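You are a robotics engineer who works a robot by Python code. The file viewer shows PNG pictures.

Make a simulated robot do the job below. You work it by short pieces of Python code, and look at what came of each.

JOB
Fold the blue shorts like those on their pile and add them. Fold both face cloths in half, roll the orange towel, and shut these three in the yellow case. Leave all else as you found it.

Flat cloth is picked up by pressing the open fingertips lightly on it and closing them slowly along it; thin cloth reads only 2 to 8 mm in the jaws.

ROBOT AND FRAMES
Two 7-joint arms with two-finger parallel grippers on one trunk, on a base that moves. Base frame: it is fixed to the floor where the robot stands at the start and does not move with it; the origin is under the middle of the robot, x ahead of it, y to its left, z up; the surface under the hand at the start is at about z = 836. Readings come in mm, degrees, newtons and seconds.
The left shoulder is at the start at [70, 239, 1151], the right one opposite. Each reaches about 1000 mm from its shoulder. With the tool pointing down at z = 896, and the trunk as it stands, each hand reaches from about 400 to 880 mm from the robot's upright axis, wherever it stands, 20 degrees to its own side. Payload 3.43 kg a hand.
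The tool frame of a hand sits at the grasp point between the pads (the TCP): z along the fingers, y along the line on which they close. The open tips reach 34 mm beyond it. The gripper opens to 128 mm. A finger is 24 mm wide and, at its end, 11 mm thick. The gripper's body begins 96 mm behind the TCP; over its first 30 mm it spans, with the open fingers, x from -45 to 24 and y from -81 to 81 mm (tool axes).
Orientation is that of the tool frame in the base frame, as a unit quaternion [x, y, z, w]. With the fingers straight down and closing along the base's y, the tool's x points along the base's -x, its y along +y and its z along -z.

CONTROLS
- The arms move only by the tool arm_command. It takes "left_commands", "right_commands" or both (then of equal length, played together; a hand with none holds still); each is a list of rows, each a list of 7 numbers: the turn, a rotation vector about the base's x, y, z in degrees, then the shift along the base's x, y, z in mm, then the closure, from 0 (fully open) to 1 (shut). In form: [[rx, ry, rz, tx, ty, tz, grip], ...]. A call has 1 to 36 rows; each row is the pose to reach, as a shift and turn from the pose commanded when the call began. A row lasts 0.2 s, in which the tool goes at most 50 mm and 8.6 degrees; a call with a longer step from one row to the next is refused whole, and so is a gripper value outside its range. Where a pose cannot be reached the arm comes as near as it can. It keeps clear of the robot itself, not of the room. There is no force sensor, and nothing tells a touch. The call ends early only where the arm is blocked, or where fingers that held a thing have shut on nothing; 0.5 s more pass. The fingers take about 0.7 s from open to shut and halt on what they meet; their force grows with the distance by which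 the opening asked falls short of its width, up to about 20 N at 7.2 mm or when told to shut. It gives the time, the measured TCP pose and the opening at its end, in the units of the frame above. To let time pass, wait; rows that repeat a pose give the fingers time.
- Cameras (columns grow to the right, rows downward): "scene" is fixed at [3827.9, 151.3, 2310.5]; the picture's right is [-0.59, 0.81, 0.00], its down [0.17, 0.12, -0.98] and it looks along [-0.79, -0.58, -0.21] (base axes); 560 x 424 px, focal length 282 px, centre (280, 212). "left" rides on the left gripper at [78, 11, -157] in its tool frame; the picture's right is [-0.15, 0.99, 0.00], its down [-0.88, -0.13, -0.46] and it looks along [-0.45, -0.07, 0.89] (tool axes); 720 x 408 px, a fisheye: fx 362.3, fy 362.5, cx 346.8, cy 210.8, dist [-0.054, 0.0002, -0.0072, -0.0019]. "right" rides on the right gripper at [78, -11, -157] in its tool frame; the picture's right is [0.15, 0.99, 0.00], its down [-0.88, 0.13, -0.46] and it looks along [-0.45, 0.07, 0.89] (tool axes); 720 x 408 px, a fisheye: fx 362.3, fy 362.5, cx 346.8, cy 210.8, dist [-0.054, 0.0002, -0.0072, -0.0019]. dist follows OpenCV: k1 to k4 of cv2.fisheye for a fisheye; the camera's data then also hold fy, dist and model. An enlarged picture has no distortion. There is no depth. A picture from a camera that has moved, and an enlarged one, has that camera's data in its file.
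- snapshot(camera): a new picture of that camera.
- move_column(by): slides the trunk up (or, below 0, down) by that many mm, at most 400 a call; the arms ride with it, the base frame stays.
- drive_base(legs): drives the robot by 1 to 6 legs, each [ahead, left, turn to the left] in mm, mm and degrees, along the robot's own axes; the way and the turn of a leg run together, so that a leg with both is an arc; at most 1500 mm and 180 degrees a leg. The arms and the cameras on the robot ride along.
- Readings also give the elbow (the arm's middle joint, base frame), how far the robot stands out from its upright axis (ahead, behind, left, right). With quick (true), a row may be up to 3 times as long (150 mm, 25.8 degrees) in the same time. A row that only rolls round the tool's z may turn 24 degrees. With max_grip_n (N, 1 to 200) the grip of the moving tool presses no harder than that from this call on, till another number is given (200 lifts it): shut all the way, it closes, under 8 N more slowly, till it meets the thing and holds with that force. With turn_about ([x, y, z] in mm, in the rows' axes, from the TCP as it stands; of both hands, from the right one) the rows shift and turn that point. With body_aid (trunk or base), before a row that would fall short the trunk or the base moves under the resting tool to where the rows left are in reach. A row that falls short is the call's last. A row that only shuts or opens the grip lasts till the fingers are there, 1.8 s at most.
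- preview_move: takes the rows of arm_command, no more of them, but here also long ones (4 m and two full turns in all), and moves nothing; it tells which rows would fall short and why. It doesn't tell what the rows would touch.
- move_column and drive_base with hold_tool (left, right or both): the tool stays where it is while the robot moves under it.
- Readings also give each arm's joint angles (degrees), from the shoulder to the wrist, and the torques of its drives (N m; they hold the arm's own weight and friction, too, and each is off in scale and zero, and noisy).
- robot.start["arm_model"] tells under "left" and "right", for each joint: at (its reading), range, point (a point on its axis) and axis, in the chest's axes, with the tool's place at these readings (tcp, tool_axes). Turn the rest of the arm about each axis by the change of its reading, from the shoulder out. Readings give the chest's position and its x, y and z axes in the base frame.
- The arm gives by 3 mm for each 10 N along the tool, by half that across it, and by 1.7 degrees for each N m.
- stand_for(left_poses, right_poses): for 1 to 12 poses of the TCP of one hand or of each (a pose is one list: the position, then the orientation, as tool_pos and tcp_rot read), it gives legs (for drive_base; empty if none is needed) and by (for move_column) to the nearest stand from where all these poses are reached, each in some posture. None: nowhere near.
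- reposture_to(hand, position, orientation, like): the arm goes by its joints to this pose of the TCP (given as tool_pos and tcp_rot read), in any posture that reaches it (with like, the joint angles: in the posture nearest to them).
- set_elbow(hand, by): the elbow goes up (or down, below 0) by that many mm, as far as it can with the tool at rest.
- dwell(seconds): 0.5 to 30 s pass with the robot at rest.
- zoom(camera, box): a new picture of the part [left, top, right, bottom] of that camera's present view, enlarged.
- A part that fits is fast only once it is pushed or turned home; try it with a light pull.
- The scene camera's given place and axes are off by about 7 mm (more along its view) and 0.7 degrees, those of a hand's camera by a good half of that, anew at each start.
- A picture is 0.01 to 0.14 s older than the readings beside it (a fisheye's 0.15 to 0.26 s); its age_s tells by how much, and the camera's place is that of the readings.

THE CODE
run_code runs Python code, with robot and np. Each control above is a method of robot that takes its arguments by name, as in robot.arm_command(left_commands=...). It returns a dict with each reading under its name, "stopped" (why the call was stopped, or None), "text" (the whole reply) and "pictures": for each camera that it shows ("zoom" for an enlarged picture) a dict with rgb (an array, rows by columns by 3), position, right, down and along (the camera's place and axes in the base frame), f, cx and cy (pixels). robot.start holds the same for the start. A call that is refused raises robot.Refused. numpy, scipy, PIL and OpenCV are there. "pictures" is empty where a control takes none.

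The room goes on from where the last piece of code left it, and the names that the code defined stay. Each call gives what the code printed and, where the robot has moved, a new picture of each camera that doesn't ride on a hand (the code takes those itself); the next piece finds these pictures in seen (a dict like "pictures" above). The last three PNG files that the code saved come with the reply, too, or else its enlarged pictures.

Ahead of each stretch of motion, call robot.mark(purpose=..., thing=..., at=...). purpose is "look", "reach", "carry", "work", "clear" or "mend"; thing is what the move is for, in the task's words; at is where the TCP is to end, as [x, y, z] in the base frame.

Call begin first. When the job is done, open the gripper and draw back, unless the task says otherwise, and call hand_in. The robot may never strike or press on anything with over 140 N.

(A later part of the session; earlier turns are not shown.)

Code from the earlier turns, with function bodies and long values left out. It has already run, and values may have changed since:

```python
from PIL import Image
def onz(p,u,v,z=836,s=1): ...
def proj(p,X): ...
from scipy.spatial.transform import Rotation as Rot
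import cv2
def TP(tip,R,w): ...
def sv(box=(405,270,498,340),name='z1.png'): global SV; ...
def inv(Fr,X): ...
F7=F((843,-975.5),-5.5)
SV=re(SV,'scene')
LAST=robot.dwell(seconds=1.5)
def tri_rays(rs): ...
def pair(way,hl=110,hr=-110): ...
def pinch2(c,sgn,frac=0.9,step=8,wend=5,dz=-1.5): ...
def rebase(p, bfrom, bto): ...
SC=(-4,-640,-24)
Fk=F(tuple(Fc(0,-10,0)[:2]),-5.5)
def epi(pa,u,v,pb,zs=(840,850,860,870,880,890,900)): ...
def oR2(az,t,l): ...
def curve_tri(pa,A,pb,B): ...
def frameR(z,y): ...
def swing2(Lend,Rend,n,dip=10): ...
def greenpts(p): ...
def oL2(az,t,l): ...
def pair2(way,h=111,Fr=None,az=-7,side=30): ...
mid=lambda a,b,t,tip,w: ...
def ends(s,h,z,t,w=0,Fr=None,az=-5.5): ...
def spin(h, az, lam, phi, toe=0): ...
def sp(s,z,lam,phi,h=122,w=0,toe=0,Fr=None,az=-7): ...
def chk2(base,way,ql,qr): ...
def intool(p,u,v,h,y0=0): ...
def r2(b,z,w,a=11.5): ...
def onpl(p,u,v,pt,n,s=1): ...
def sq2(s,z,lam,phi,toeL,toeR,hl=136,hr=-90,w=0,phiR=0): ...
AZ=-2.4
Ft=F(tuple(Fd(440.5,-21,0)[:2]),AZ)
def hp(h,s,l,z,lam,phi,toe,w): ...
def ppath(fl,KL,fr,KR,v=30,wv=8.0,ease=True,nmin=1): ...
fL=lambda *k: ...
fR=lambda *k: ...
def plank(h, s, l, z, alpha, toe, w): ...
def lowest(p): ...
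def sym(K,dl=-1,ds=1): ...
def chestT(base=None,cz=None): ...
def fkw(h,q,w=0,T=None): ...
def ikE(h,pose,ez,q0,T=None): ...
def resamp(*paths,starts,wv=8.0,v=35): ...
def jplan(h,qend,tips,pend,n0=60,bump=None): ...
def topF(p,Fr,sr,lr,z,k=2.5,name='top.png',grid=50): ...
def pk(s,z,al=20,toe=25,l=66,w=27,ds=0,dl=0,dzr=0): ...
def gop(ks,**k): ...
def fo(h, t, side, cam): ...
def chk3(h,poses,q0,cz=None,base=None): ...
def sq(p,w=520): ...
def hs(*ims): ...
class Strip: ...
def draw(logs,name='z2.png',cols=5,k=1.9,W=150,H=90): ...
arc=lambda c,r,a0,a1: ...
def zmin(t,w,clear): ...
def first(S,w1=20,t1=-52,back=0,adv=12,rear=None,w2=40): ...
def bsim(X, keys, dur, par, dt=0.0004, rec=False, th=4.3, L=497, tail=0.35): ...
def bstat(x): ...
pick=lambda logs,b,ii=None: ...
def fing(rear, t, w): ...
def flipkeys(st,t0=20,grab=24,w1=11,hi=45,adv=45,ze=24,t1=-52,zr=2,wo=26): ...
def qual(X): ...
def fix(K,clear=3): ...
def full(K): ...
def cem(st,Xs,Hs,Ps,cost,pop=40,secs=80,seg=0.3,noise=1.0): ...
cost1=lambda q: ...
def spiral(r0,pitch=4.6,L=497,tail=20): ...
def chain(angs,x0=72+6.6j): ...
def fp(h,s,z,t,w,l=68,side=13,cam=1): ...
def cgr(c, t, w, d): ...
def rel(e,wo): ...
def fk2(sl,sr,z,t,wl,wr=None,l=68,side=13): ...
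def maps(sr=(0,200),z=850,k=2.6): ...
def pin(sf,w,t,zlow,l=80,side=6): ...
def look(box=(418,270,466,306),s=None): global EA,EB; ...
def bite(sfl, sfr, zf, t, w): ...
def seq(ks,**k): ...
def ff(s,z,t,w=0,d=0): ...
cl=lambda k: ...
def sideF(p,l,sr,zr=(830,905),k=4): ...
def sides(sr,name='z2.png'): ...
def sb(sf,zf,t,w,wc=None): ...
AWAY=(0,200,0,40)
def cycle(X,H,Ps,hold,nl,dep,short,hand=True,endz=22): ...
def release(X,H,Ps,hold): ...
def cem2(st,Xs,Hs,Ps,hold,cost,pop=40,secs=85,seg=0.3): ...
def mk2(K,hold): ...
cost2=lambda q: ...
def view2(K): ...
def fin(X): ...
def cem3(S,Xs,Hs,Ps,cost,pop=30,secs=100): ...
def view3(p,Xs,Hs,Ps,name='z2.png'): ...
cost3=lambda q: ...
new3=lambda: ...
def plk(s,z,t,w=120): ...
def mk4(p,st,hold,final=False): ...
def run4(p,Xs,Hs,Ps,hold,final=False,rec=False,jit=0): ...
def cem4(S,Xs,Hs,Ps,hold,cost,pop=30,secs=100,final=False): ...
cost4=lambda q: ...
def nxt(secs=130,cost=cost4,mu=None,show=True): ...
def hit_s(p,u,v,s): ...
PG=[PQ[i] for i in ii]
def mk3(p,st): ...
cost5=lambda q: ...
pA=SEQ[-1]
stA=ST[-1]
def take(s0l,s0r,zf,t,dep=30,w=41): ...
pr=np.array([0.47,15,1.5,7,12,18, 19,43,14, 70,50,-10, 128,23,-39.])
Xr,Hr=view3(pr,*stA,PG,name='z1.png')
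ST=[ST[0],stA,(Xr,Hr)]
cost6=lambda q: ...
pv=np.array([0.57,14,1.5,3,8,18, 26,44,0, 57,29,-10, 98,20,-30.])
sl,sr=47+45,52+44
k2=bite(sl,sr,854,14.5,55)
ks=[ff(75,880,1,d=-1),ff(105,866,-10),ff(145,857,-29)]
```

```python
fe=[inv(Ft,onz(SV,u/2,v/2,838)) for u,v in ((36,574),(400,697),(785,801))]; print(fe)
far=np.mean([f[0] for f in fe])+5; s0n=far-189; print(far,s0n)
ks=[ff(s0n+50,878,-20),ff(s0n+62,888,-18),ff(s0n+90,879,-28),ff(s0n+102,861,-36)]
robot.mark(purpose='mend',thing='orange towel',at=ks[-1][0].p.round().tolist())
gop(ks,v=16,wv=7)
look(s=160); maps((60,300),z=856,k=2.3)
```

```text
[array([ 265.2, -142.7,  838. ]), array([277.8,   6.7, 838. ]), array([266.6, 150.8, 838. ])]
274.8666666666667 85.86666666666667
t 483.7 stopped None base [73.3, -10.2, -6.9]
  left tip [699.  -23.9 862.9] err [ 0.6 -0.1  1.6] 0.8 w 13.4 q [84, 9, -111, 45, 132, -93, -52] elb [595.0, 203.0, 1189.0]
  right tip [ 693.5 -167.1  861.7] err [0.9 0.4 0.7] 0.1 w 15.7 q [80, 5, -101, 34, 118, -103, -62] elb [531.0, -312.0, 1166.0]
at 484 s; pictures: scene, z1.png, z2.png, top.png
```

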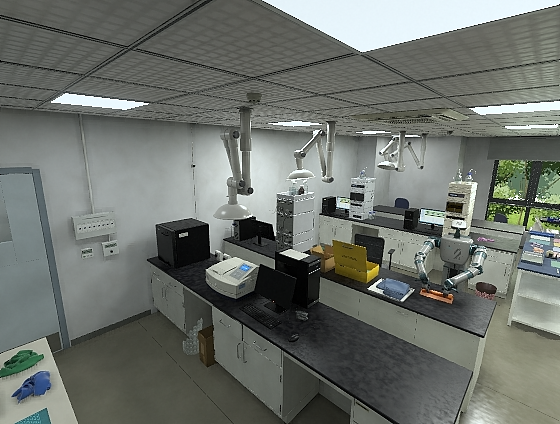

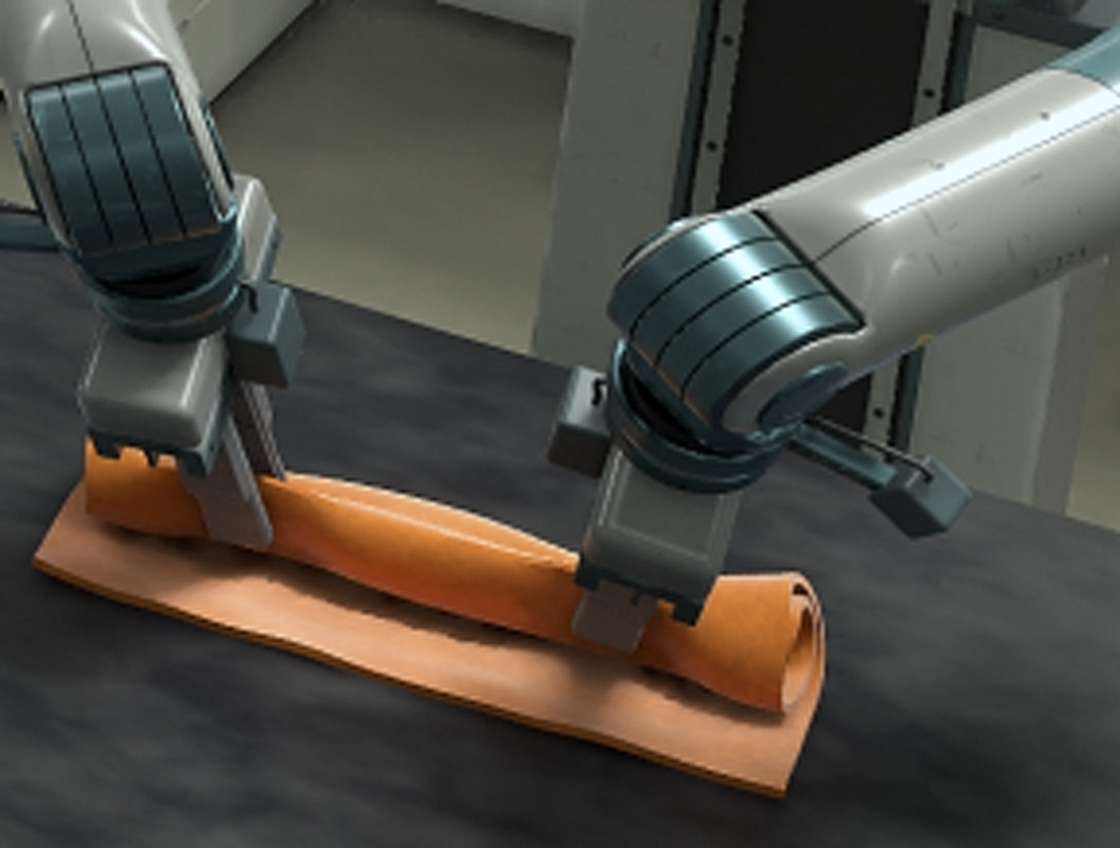

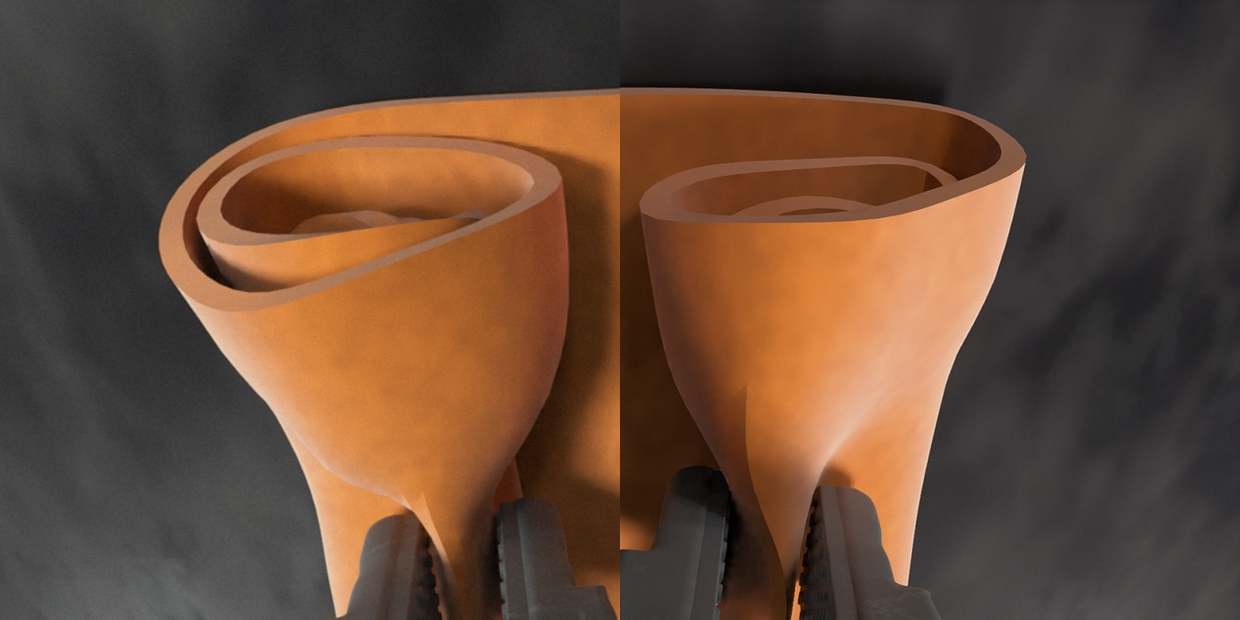

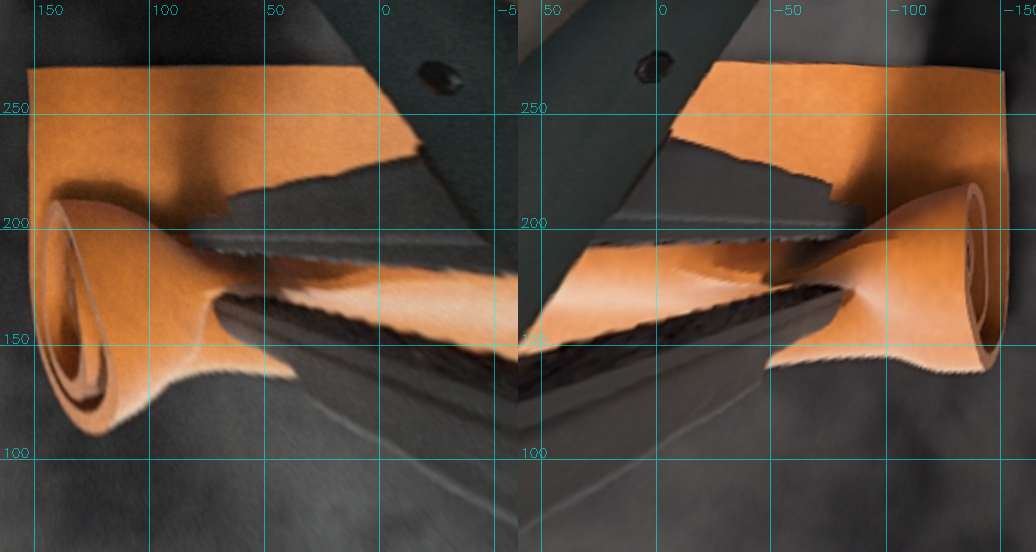

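```python
k=ff(165,918,10,52)
robot.mark(purpose='reach',thing='orange towel',at=k[0].p.round().tolist())
seq([ff(185,867,-36,28),ff(186,871,-35,36)],max_grip_n=200)
gop([ff(203,891,-29,40),ff(198,917,-14,46),k],v=28,wv=8)
look(s=180); maps((80,320),z=858,k=2.3)
```

```text
t 485.1 stopped None base [73.4, -10.2, -6.9]
  left tip [697.1 -23.7 870.7] err [ 0.3 -0.1 -0.3] 0.2 w 35.8 q [86, 10, -113, 49, 132, -90, -50] elb [598.0, 213.0, 1205.0]
  right tip [ 691.6 -167.3  870.4] err [ 0.8  0.2 -0.5] 0.3 w 36.2 q [81, 7, -101, 40, 118, -102, -59] elb [530.0, -330.0, 1176.0]
t 487.2 stopped None base [73.4, -10.2, -6.9]
  left tip [675.4 -22.6 917.3] err [-0.3  0.  -0.7] 0.3 w 51.8 q [108, 23, -125, 110, 86, -49, 0] elb [576.0, 310.0, 1354.0]
  right tip [ 669.5 -166.8  917.2] err [-0.3 -0.3 -0.8] 0.3 w 50.2 q [95, 31, -108, 108, 82, -62, -16] elb [469.0, -497.0, 1275.0]
at 487 s; pictures: scene, z1.png, z2.png, top.png
```

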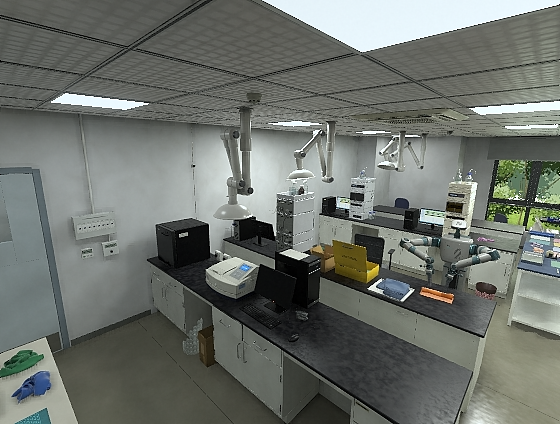

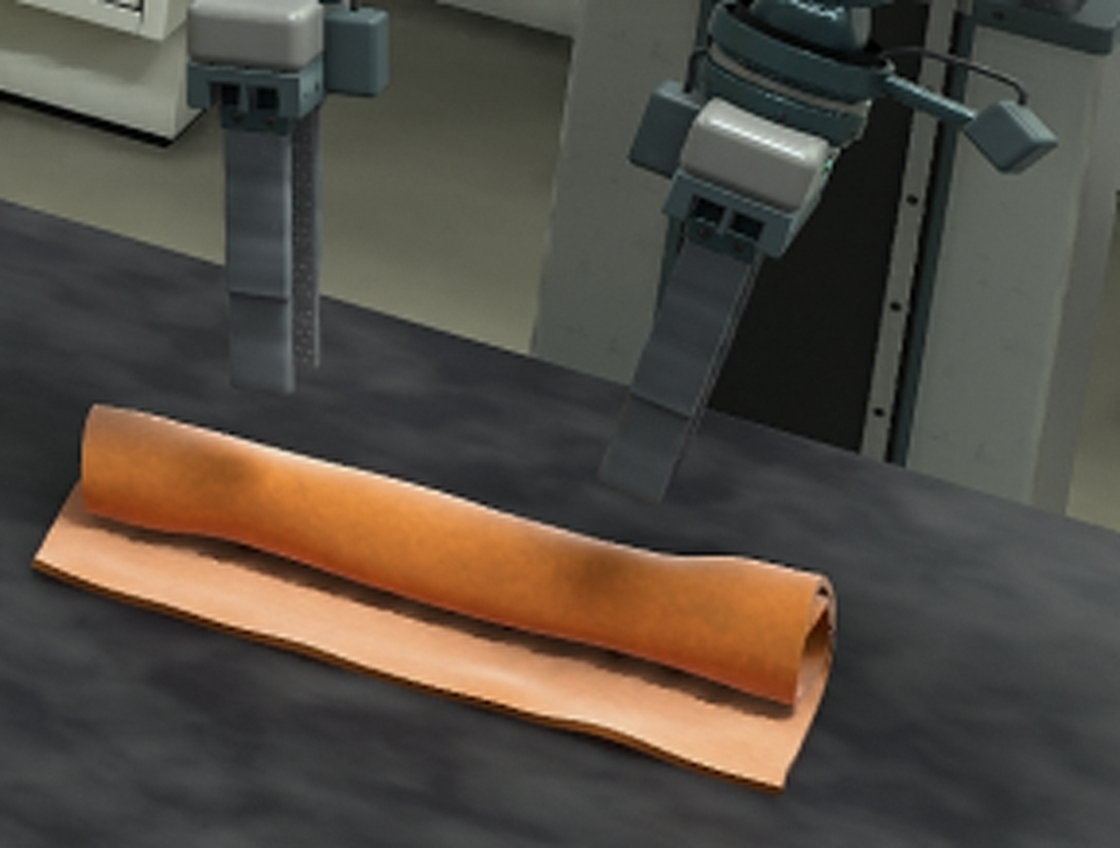

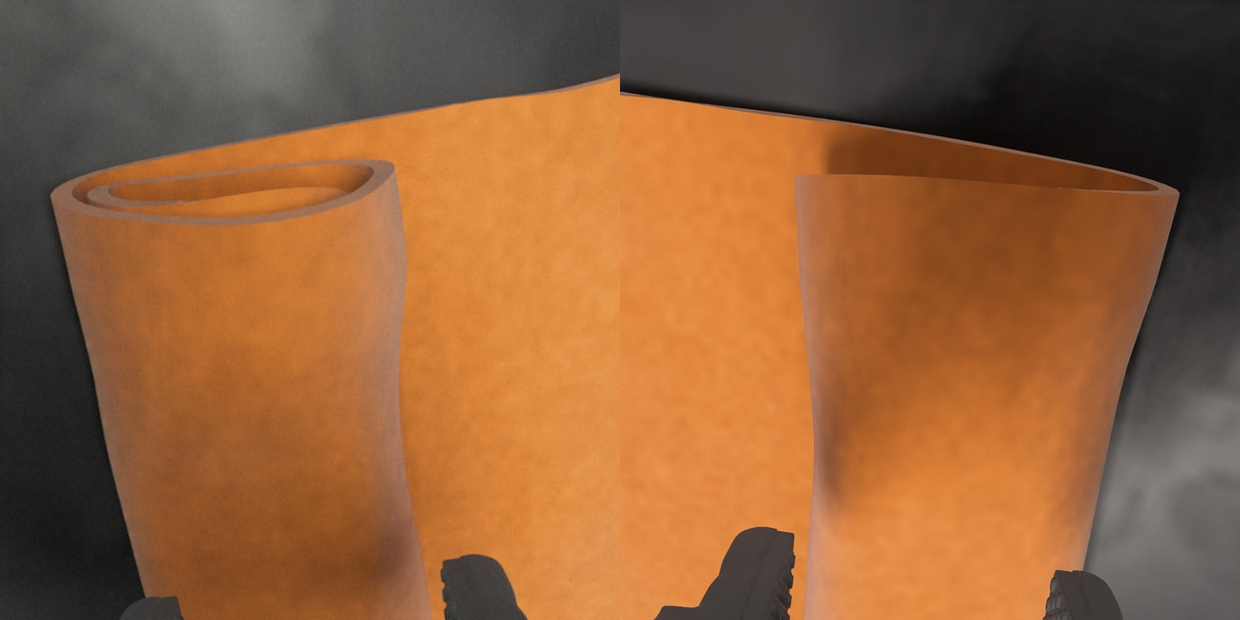

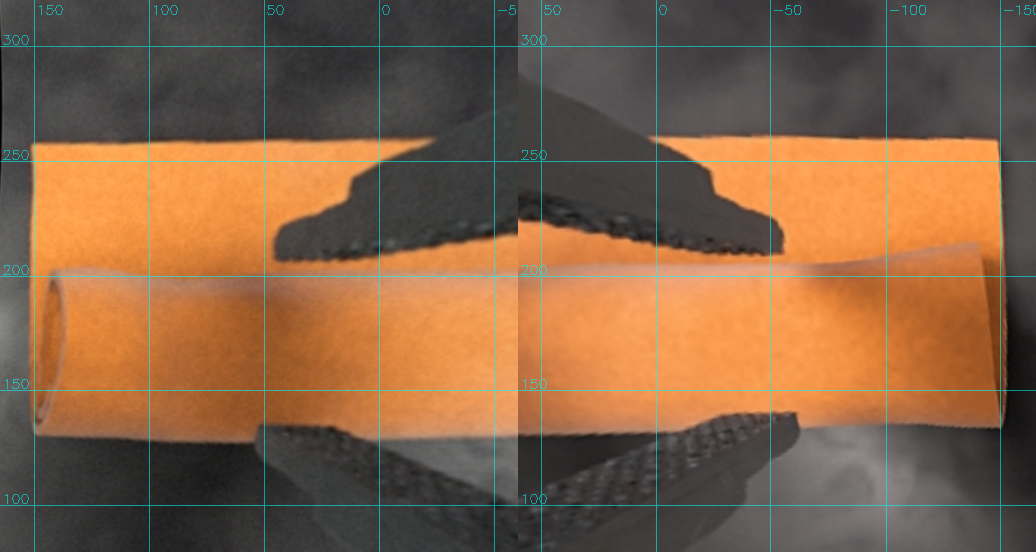

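```python
for u,v in ((150,413),(300,458),(450,495),(600,543),(750,559)): print([hit_s(SV,u/2,v/2,s).tolist() for s in (150,)],end=' ')
sl,sr=127+37,134+36; k2=bite(sl,sr,855,17,47)
robot.mark(purpose='reach',thing='orange towel',at=k2[0].p.round().tolist())
gop([bite(sl-1,sr-1,890,14,51),k2],v=20)
seq([bite(sl-1,sr-1,855,18,41),bite(sl-2,sr-2,855,18,35),bite(sl-3,sr-3,855,17,29),bite(sl-4,sr-4,855.5,15,24),cl(bite(sl-5,sr-5,856.5,13,20))],max_grip_n=9)
look(s=170)
```

```text
[[150.0, -124.5, 877.0]] [[150.0, -61.9, 875.9]] [[150.0, -1.2, 878.6]] [[150.0, 58.6, 876.1]] [[150.0, 115.1, 888.4]] t 488.9 stopped None base [73.4, -10.2, -6.9]
  left tip [651.9 -23.1 851.6] err [-0.5 -1.3  1.6] 0.3 w 47.0 q [99, 22, -127, 116, 60, -52, 20] elb [588.0, 304.0, 1297.0]
  right tip [ 652.  -165.6  852.5] err [-0.7  0.1  2.4] 0.7 w 47.7 q [88, 32, -111, 114, 61, -59, -4] elb [464.0, -504.0, 1227.0]
t 492.0 stopped None base [73.4, -10.2, -6.9]
  left tip [659.7 -23.2 857.9] err [-0.4 -1.1  1.8] 0.3 w 15.7 q [100, 23, -125, 112, 69, -50, 12] elb [587.0, 309.0, 1302.0]
  right tip [ 660.1 -165.9  858.2] err [-0.2 -0.   2. ] 0.6 w 18.9 q [90, 31, -111, 110, 70, -58, -10] elb [469.0, -498.0, 1238.0]
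at 492 s; pictures: scene, z3.png, z1.png, z2.png
```

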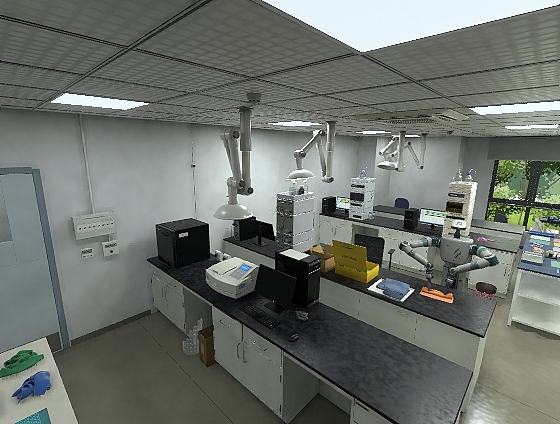

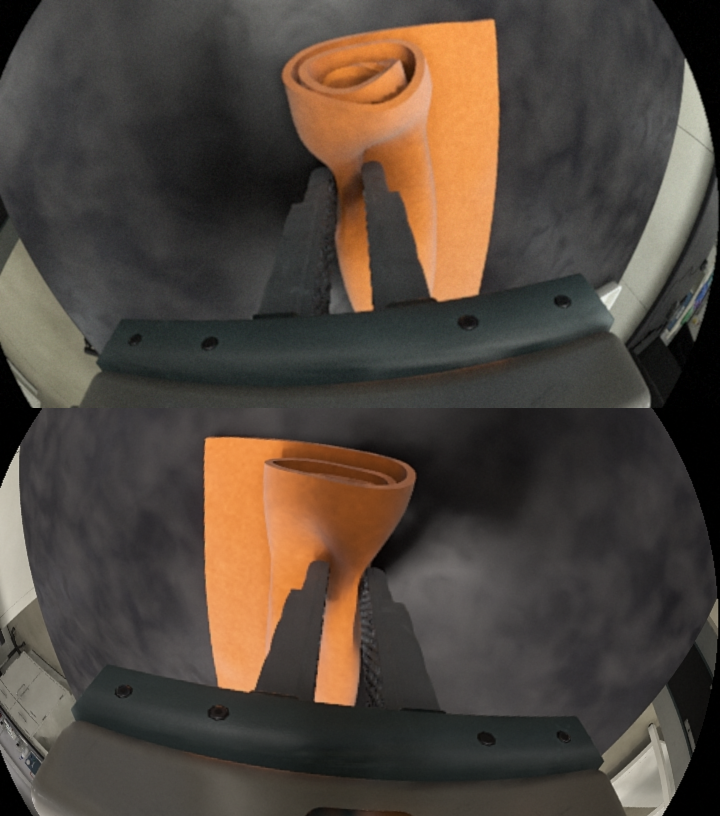

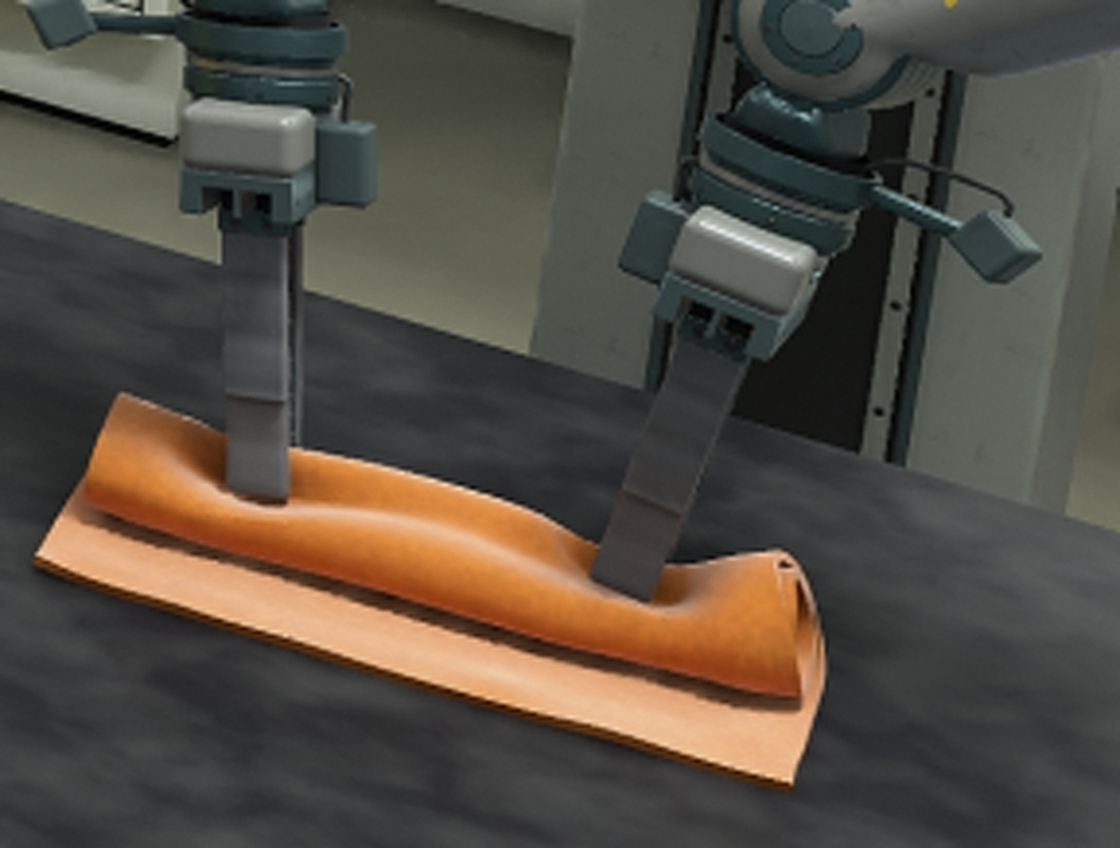

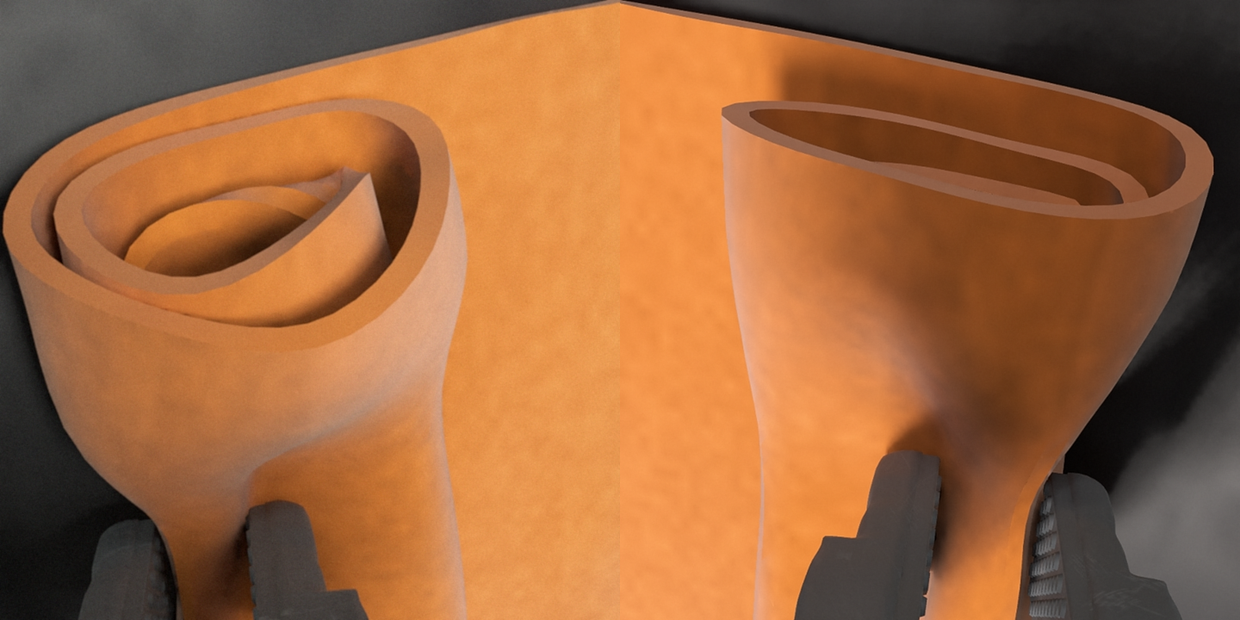

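```python
ks=[ff(135,862,13,d=-2.5),ff(22,863,13,d=-1),ff(15,884,13),ff(60,893,-8),ff(99,882,-32),ff(118,864,-47)]
robot.mark(purpose='work',thing='orange towel',at=ks[-1][0].p.round().tolist())
gop(ks[:2],v=30); gop(ks[2:],v=19,wv=7.5)
look(s=95); maps((0,200),z=856,k=2.3)
```

```text
t 493.9 stopped None base [73.4, -10.2, -6.9]
  left tip [531.5 -17.3 863. ] err [-0.2 -0.7  0.1] 0.5 w 13.8 q [98, 22, -124, 133, 56, -61, 35] elb [590.0, 300.0, 1289.0]
  right tip [ 527.1 -160.7  863.3] err [-0.9 -0.2  0.3] 0.2 w 17.3 q [89, 35, -113, 133, 57, -67, 11] elb [452.0, -521.0, 1228.0]
t 496.9 stopped None base [73.3, -10.2, -6.9]
  left tip [628.7 -21.1 863.7] err [-0.1 -0.3 -0.4] 0.4 w 9.0 q [82, 12, -112, 55, 138, -94, -46] elb [594.0, 228.0, 1181.0]
  right tip [ 622.7 -165.1  863.7] err [ 0.1 -0.7 -0.5] 0.4 w 14.4 q [79, 10, -106, 47, 127, -105, -54] elb [523.0, -350.0, 1162.0]
at 497 s; pictures: scene, z1.png, z2.png, top.png
```

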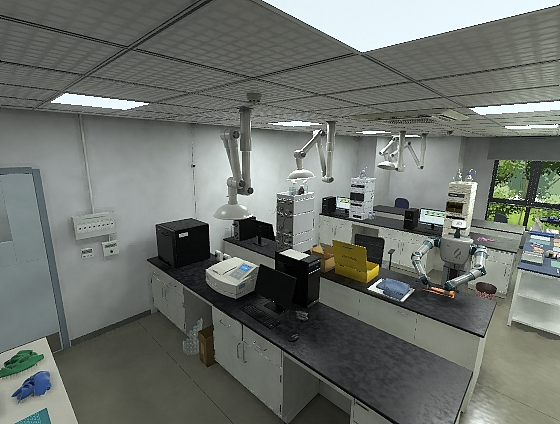

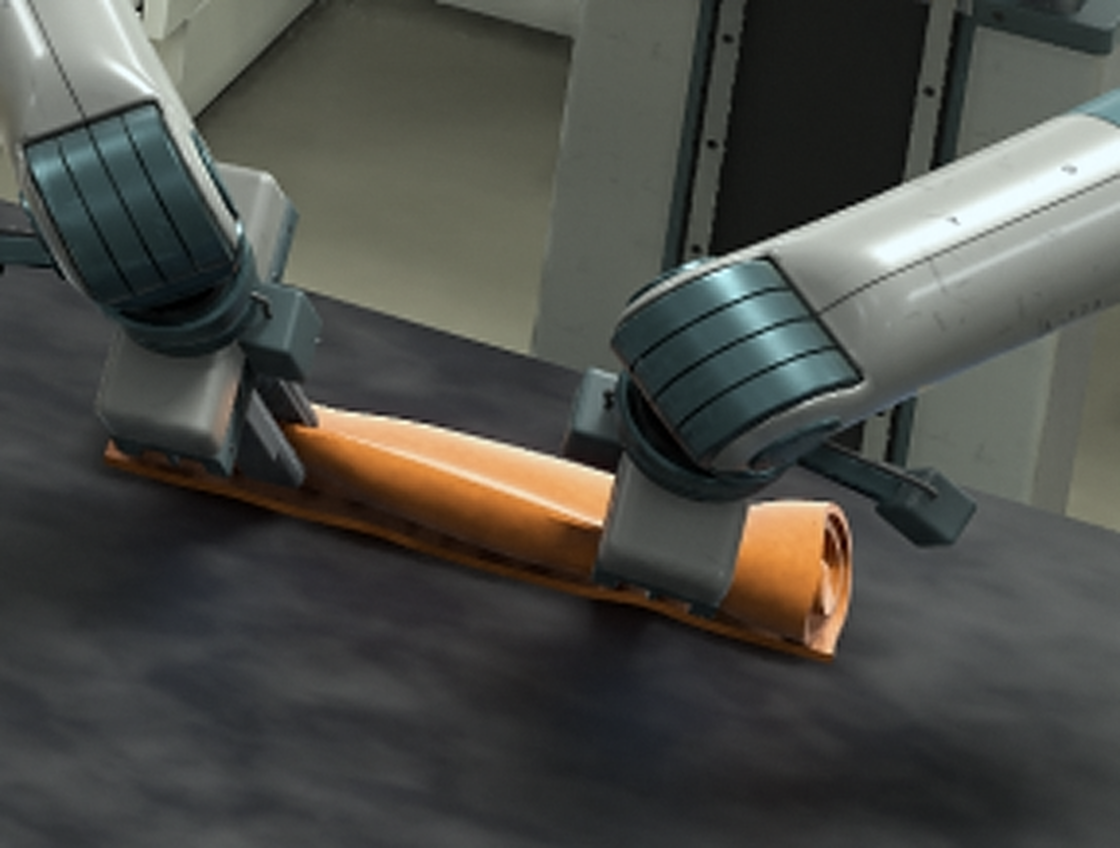

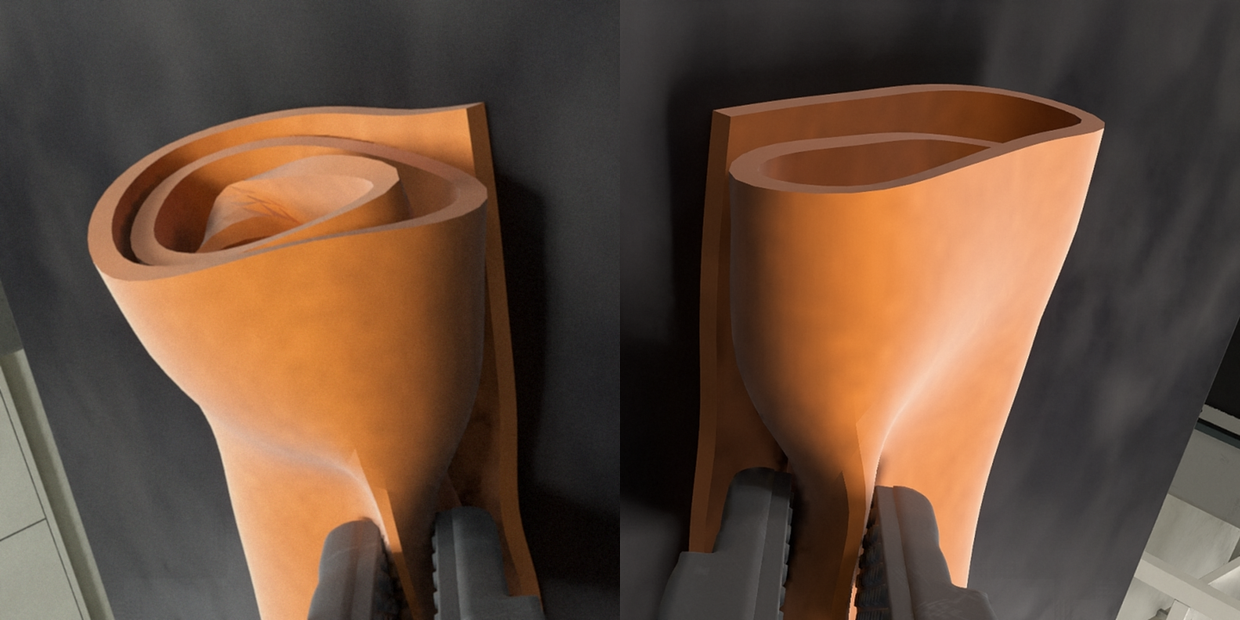

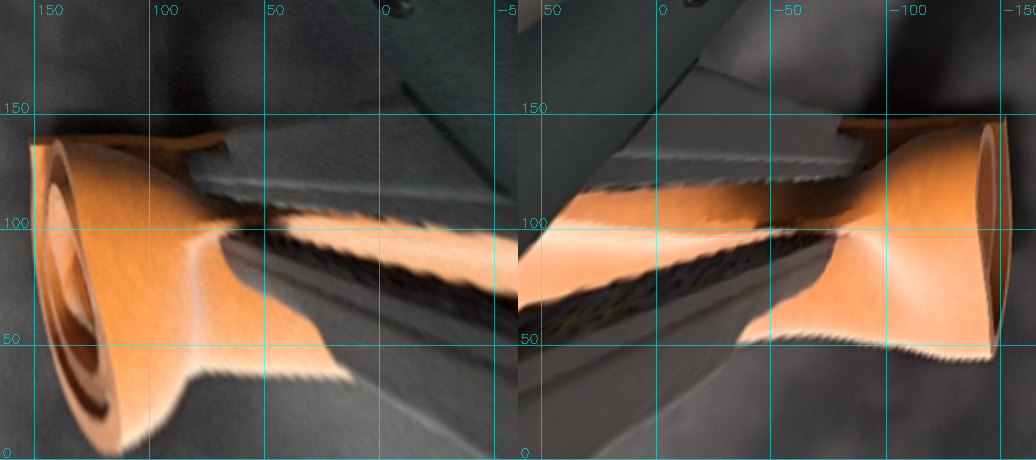

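```python
k=ff(95,915,4,100)
robot.mark(purpose='reach',thing='orange towel',at=k[0].p.round().tolist())
seq([ff(114,869,-47,26),ff(115,873,-46,32)],max_grip_n=200)
gop([ff(138,891,-41,38),ff(134,918,-24,60),k],v=28,wv=8)
look(s=95); maps((0,200),z=858,k=2.3)
```

```text
t 498.7 stopped None base [73.4, -10.2, -6.9]
  left tip [626.  -20.4 872.3] err [ 0.3  0.1 -0.8] 0.4 w 32.0 q [84, 14, -112, 58, 137, -93, -45] elb [595.0, 237.0, 1190.0]
  right tip [ 620.5 -164.1  872.1] err [ 0.7  0.2 -0.9] 0.2 w 32.3 q [80, 12, -105, 51, 127, -103, -52] elb [521.0, -363.0, 1170.0]
t 500.9 stopped None base [73.4, -10.2, -6.9]
  left tip [606.1 -19.7 914.7] err [ 0.5  0.2 -0.3] 0.4 w 99.8 q [108, 23, -125, 117, 88, -49, 5] elb [574.0, 314.0, 1359.0]
  right tip [ 600.5 -163.4  914.3] err [ 0.6  0.1 -0.7] 0.2 w 100.5 q [98, 32, -112, 116, 86, -61, -12] elb [462.0, -504.0, 1292.0]
at 501 s; pictures: scene, z1.png, z2.png, top.png
```

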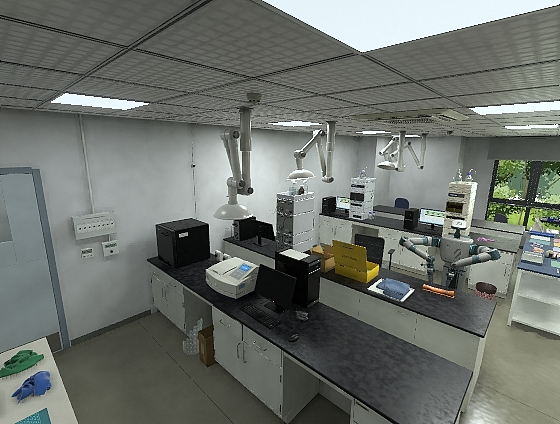

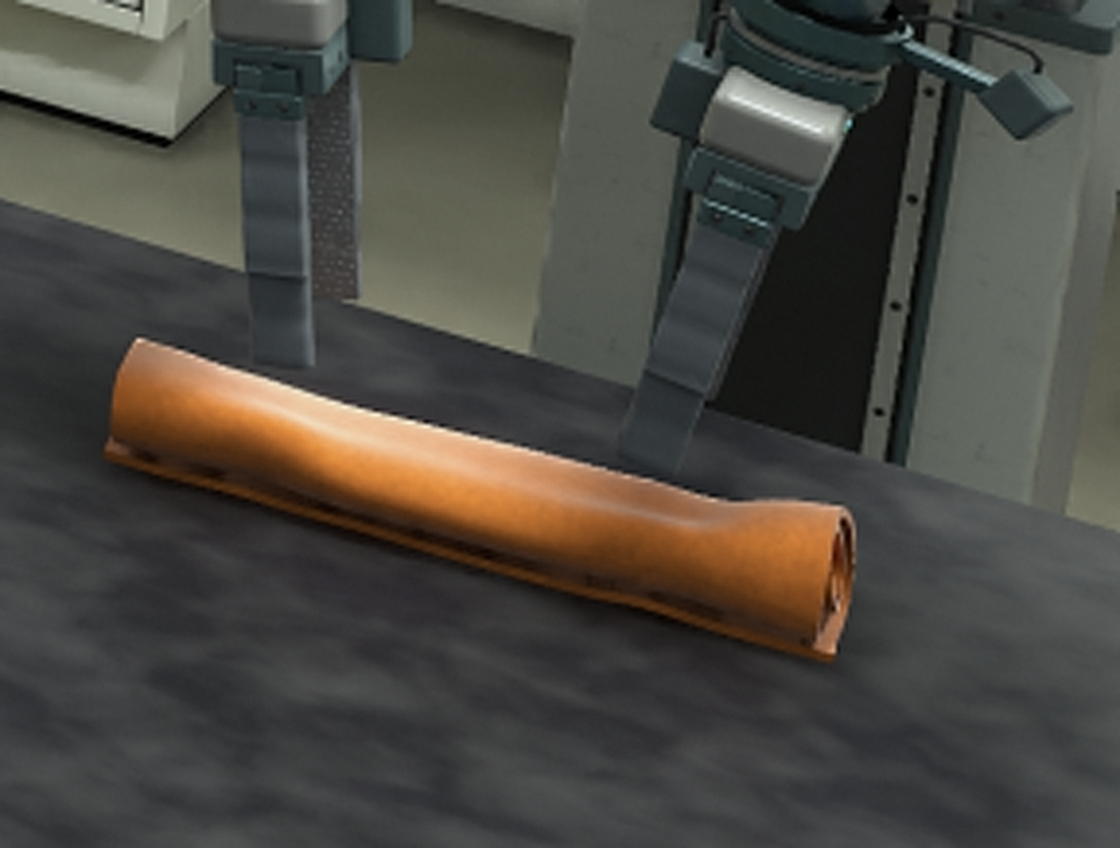

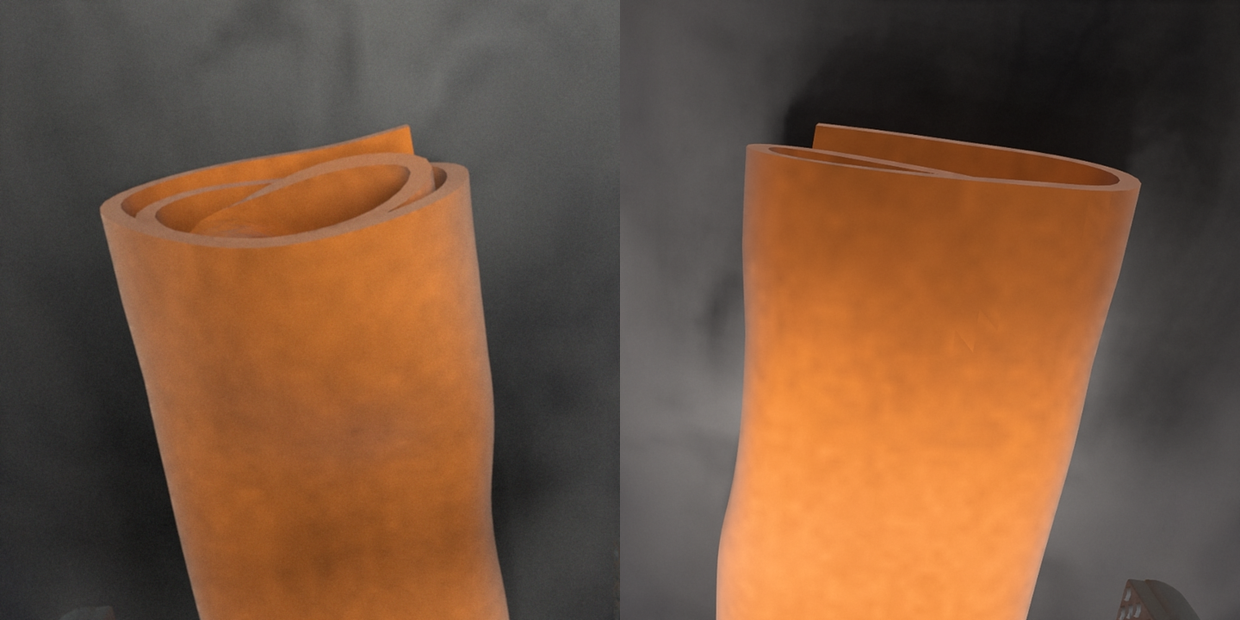

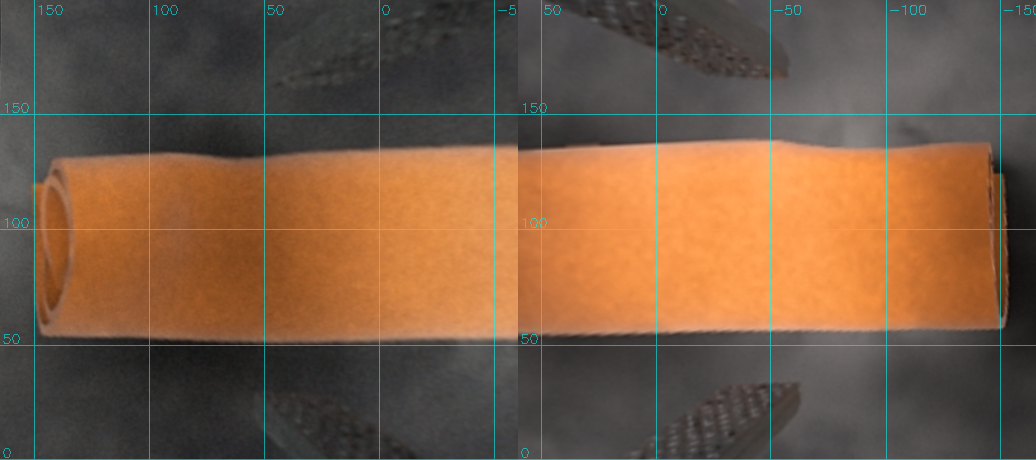

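```python
for u,v in ((180,352),(330,400),(480,437),(620,472),(800,503)): print([hit_s(SV,u/2,v/2,s).tolist() for s in (72,)],end=' ')
sv((325,215,425,291),'z1.png')
print(Fk(0,0,0),Fk(100,0,0),Ft(0,0,0),F7(0,0,0),SC)
pts=[Fk(s,l,968) for s,l in ((-155,205),(-155,-205),(160,-205),(160,205))]
im=np.array(Image.open('z1.png').convert('RGB')); uv=np.array([proj(SV,X)*2 for X in pts]).round().astype(np.int32); cv2.polylines(im,[uv],True,(255,0,0),1); Image.fromarray(im).save('z1.png')
```

```text
[[72.0, -127.9, 875.8]] [[72.0, -63.9, 872.8]] [[72.0, -2.1, 875.1]] [[72.0, 54.2, 877.0]] [[72.0, 123.9, 886.0]] def drive_to(*goals,**kw):
    # goals (x,y,heading) in the base frame; each leg is an arc with steady body speeds
    global LAST
    x,y,h=LAST['robot x, y, heading'];legs=[]
    for gx,gy,gh in goals:
        dh=(gh-h+180)%360-180;a=np.radians(dh)
        loc=rv([0,0,1],-h).apply([gx-x,gy-y,0])[:2]
        if abs(a)>1e-4 and ARC:
            V=np.array([[np.sin(a),-(1-np.cos(a))],[1-np.cos(a),np.sin(a)]])/a;loc=np.linalg.solve(V,loc)
        legs.append([round(float(loc[0]),1),round(float(loc[1]),1),round(float(dh),2)]);x,y,h=gx,gy,gh
    print('legs',legs);LAST=robot.drive_base(legs=legs,**kw);sync();rep()
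    if LAST['stopped']:print(LAST['text'])

[ 677.04 -962.95    0.  ] [ 776.58 -972.54    0.  ] [508.06 -84.63   0.  ] [ 843.  -975.5    0. ] (-4, -640, -24)
at 501 s; pictures: z1.png
```

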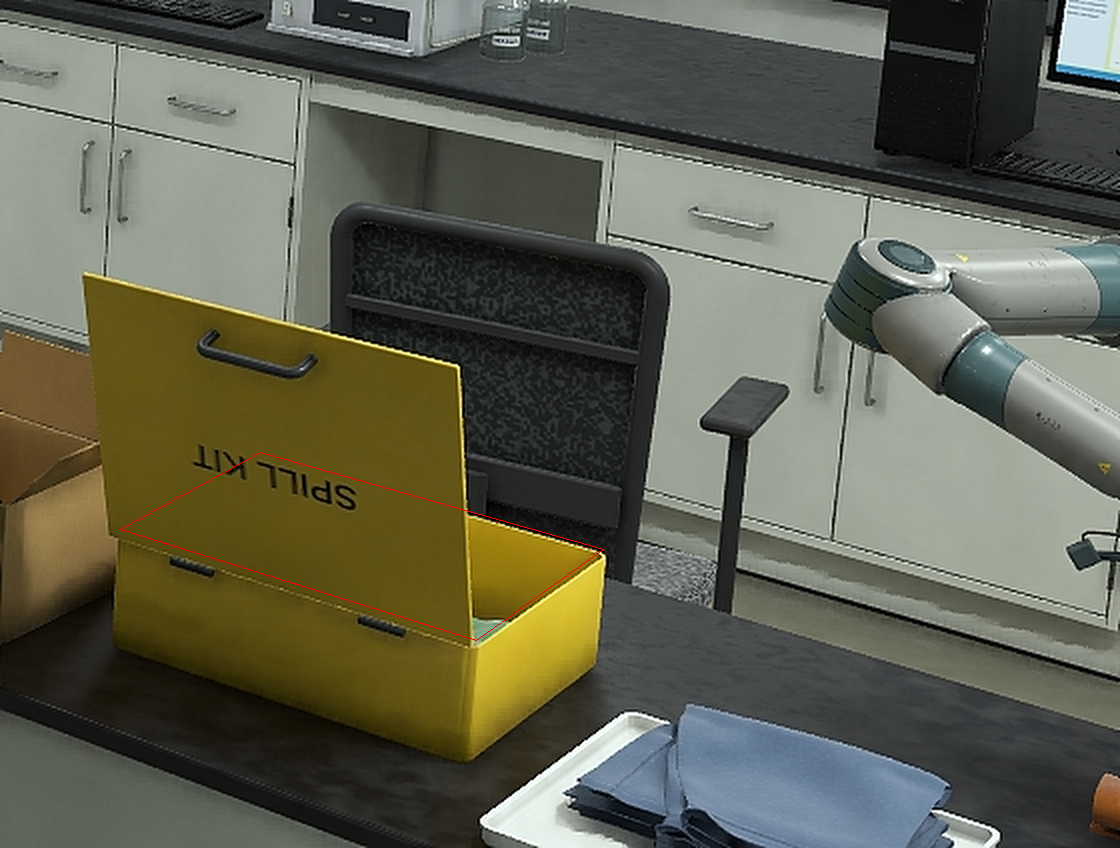

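```python
RK=Rot.from_euler('z',-5.5-AZ,degrees=True)
def kp(s,z,t,w,l=72,side=9,dl=0): return tuple(TP(Fk(s,sg*l+dl,z),RK*fo(h,t,side,1),w) for h,sg in (('left',1),('right',-1)))
ql0,qr0=LAST['left_joint angles'],LAST['right_joint angles']
for base in ((-4,-640,-24),(0,-640,-20)):
  for cz in (1246,1190):
    for t,dl in ((10,0),(16,25)):
        print(base,cz,t,dl)
        way=[(kp(s,z,tt,30,dl=dl),cz) for s,z,tt in ((20,1075,10),(95,930,t),(66,850,t))]
        for (a,b),c in way:
            T=chestT(base,c); rl=ikE('left',a,c+20,np.array([95,25,-120,100,80,-50,0.]),T); rr=ikE('right',b,c-20,np.array([85,30,-105,90,80,-60,-15.]),T)
            print('   L',round(rl[1]),rl[0].round().astype(int).tolist(),'R',round(rr[1]),rr[0].round().astype(int).tolist(),rr[2][3].round().tolist())
```

```text
(-4, -640, -24) 1246 10 0
   L 0 [91, 18, -78, 76, 81, -91, -15] R 0 [85, 13, -60, 57, 74, -99, -69] [325.0, -1125.0, 1226.0]
   L 0 [94, 13, -110, 57, 100, -63, -28] R 5 [86, -5, -97, 10, 105, -75, -96] [381.0, -996.0, 1216.0]
   L 0 [95, 10, -128, 62, 108, -48, -24] R 0 [91, -2, -146, 30, 153, -56, -95] [370.0, -1035.0, 1226.0]
(-4, -640, -24) 1246 16 25
   L 0 [92, 22, -78, 80, 82, -91, -15] R 0 [85, 12, -60, 59, 74, -99, -66] [330.0, -1117.0, 1226.0]
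   L 0 [94, 19, -109, 69, 87, -61, -19] R 0 [88, 6, -99, 38, 101, -65, -79] [355.0, -1072.0, 1226.0]
   L 0 [95, 15, -125, 73, 90, -47, -11] R 0 [89, 7, -121, 48, 117, -49, -76] [347.0, -1088.0, 1226.0]
(-4, -640, -24) 1190 10 0
   L 0 [91, 16, -67, 73, 76, -101, -18] R 0 [84, 6, -39, 53, 57, -111, -74] [347.0, -1088.0, 1170.0]
   L 0 [93, 14, -97, 58, 91, -74, -28] R 3 [85, -8, -23, 11, 32, -86, -97] [382.0, -997.0, 1188.0]
   L 0 [94, 14, -113, 65, 97, -60, -22] R 0 [88, 6, -107, 36, 110, -68, -82] [352.0, -1077.0, 1170.0]
(-4, -640, -24) 1190 16 25
   L 0 [91, 19, -67, 77, 78, -101, -17] R 0 [84, 5, -41, 55, 58, -111, -71] [350.0, -1081.0, 1170.0]
   L 0 [93, 20, -97, 70, 83, -71, -21] R 0 [86, 6, -80, 40, 85, -76, -77] [353.0, -1076.0, 1170.0]
   L 0 [94, 19, -112, 76, 85, -58, -12] R 0 [88, 11, -103, 52, 100, -60, -71] [334.0, -1110.0, 1170.0]
(0, -640, -20) 1246 10 0
   L 0 [91, 12, -78, 72, 81, -91, -17] R 0 [85, 21, -62, 64, 78, -98, -65] [330.0, -1150.0, 1226.0]
   L 0 [94, 6, -112, 52, 103, -63, -32] R 0 [88, 9, -98, 32, 104, -73, -83] [378.0, -1069.0, 1226.0]
   L 0 [95, 3, -131, 57, 115, -47, -29] R 0 [89, 11, -122, 44, 122, -57, -81] [367.0, -1091.0, 1226.0]
(0, -640, -20) 1246 16 25
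   L 0 [91, 16, -78, 76, 81, -91, -17] R 0 [85, 20, -63, 66, 78, -98, -62] [336.0, -1141.0, 1226.0]
   L 0 [94, 12, -109, 65, 90, -61, -22] R 0 [87, 15, -97, 49, 97, -65, -72] [358.0, -1107.0, 1226.0]
   L 0 [95, 9, -126, 69, 94, -46, -14] R 0 [89, 16, -116, 56, 107, -50, -69] [352.0, -1118.0, 1226.0]
(0, -640, -20) 1190 10 0
   L 0 [91, 9, -66, 69, 75, -101, -20] R 0 [84, 16, -46, 61, 66, -110, -68] [350.0, -1121.0, 1170.0]
   L 0 [93, 8, -97, 53, 93, -74, -31] R 0 [86, 9, -74, 34, 82, -84, -82] [377.0, -1071.0, 1170.0]
   L 0 [94, 8, -115, 60, 101, -59, -25] R 0 [88, 16, -102, 48, 103, -67, -75] [354.0, -1114.0, 1170.0]
(0, -640, -20) 1190 16 25
   L 0 [91, 13, -66, 73, 77, -101, -19] R 0 [84, 14, -47, 63, 67, -110, -65] [355.0, -1112.0, 1170.0]
   L 0 [93, 14, -97, 66, 84, -71, -23] R 0 [86, 15, -82, 50, 86, -75, -71] [357.0, -1110.0, 1170.0]
   L 0 [94, 13, -113, 72, 87, -58, -15] R 0 [88, 19, -101, 60, 96, -60, -66] [340.0, -1136.0, 1170.0]
at 501 s; pictures: none, as the robot has not moved
```

```python
Xa,Ha=view3(np.array([0.5,14,1.5,3,8,18, 26,44,0, 66,48,-14, 104,23,-36.]),Xr,Hr,PG,name='z4.png')
Xb,Hb=view3(np.array([0.5,16,1.5,5,12,19, 19,46,13, 70,55,-12, 126,26,-47.]),Xa,Ha,PG,name='z4.png')
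out=[]
for zg,sweep,tl in ((2.5,0,14),(2.5,35,14),(9,45,14),(9,45,0)):
    st=bstat(Xb); KK=[]
    for s in st:
        c=0.5*(s[0]+s[1]); zl=max(zg,4)+5*(tl>0)+3
        KK.append([[k,AWAY] for k in [(c,70,0,100),(c,zg,0,100),(c,zg,0,40),(c,zg,0,0),(c,110,tl,0),(c,62,tl,0),(c-0.7*sweep,24,tl,0),(c-sweep,zl,tl,0),(c-sweep,zl+10,tl*0.6,85),(c-sweep,90,tl*0.6,95)]])
    X,H,lg=gsim(Xb,KK,[0.3,0.7,0.4,0.6,0.5,0.4,0.3,0.5,0.4],PG,hs0=Hb,rec=True,tail=0.6); print(zg,sweep,tl,fin(X).tolist())
    out+=pick(lg,0,(0,2,4,6,9))+pick(lg,1,(9,))
print('before',fin(Xb).tolist()); draw2(out,cols=6,k=1.5,H=130)
```

```text
[0.5, 14.0, 1.5, 3.0, 8.0, 18.0, 26.0, 44.0, 0.0, 66.0, 48.0, -14.0, 104.0, 23.0, -36.0]
[[191.8  65.9   0.    3.   72.   39.3]
 [203.7  42.3   0.    3.   79.9  39.1]
 [197.5  69.8   0.    3.   75.8  38. ]]
[0.5, 16.0, 1.5, 5.0, 12.0, 19.0, 19.0, 46.0, 13.0, 70.0, 55.0, -12.0, 126.0, 26.0, -47.0]
[[209.6   0.    0.    3.5  84.7  43.1]
 [209.2   0.    0.1   3.5  84.3  41.2]
 [208.    0.    0.    3.5  86.2  41.4]]
2.5 0 14 [[3.79, 3.51, 0.6, 84.86, 45.22], [3.43, 3.5, 0.41, 111.6, 40.43], [3.57, 3.45, 0.56, 98.29, 46.87]]
2.5 35 14 [[3.63, 3.47, 0.59, 85.47, 43.13], [3.72, 3.58, 0.55, 84.88, 41.6], [3.57, 3.46, 0.57, 85.11, 41.72]]
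9 45 14 [[3.66, 3.48, 0.59, 85.05, 43.02], [3.69, 3.6, 0.53, 87.22, 41.16], [3.21, 3.71, 0.55, 86.62, 40.65]]
9 45 0 [[3.41, 3.02, 0.51, 87.12, 39.59], [3.61, 3.42, 0.57, 85.67, 43.72], [3.43, 3.0, 0.48, 89.63, 37.61]]
before [[3.79, 3.52, 0.59, 84.75, 43.34], [3.72, 3.54, 0.56, 84.34, 41.64], [3.67, 3.48, 0.56, 86.19, 41.62]]
at 501 s; pictures: z4.png, z2.png
```

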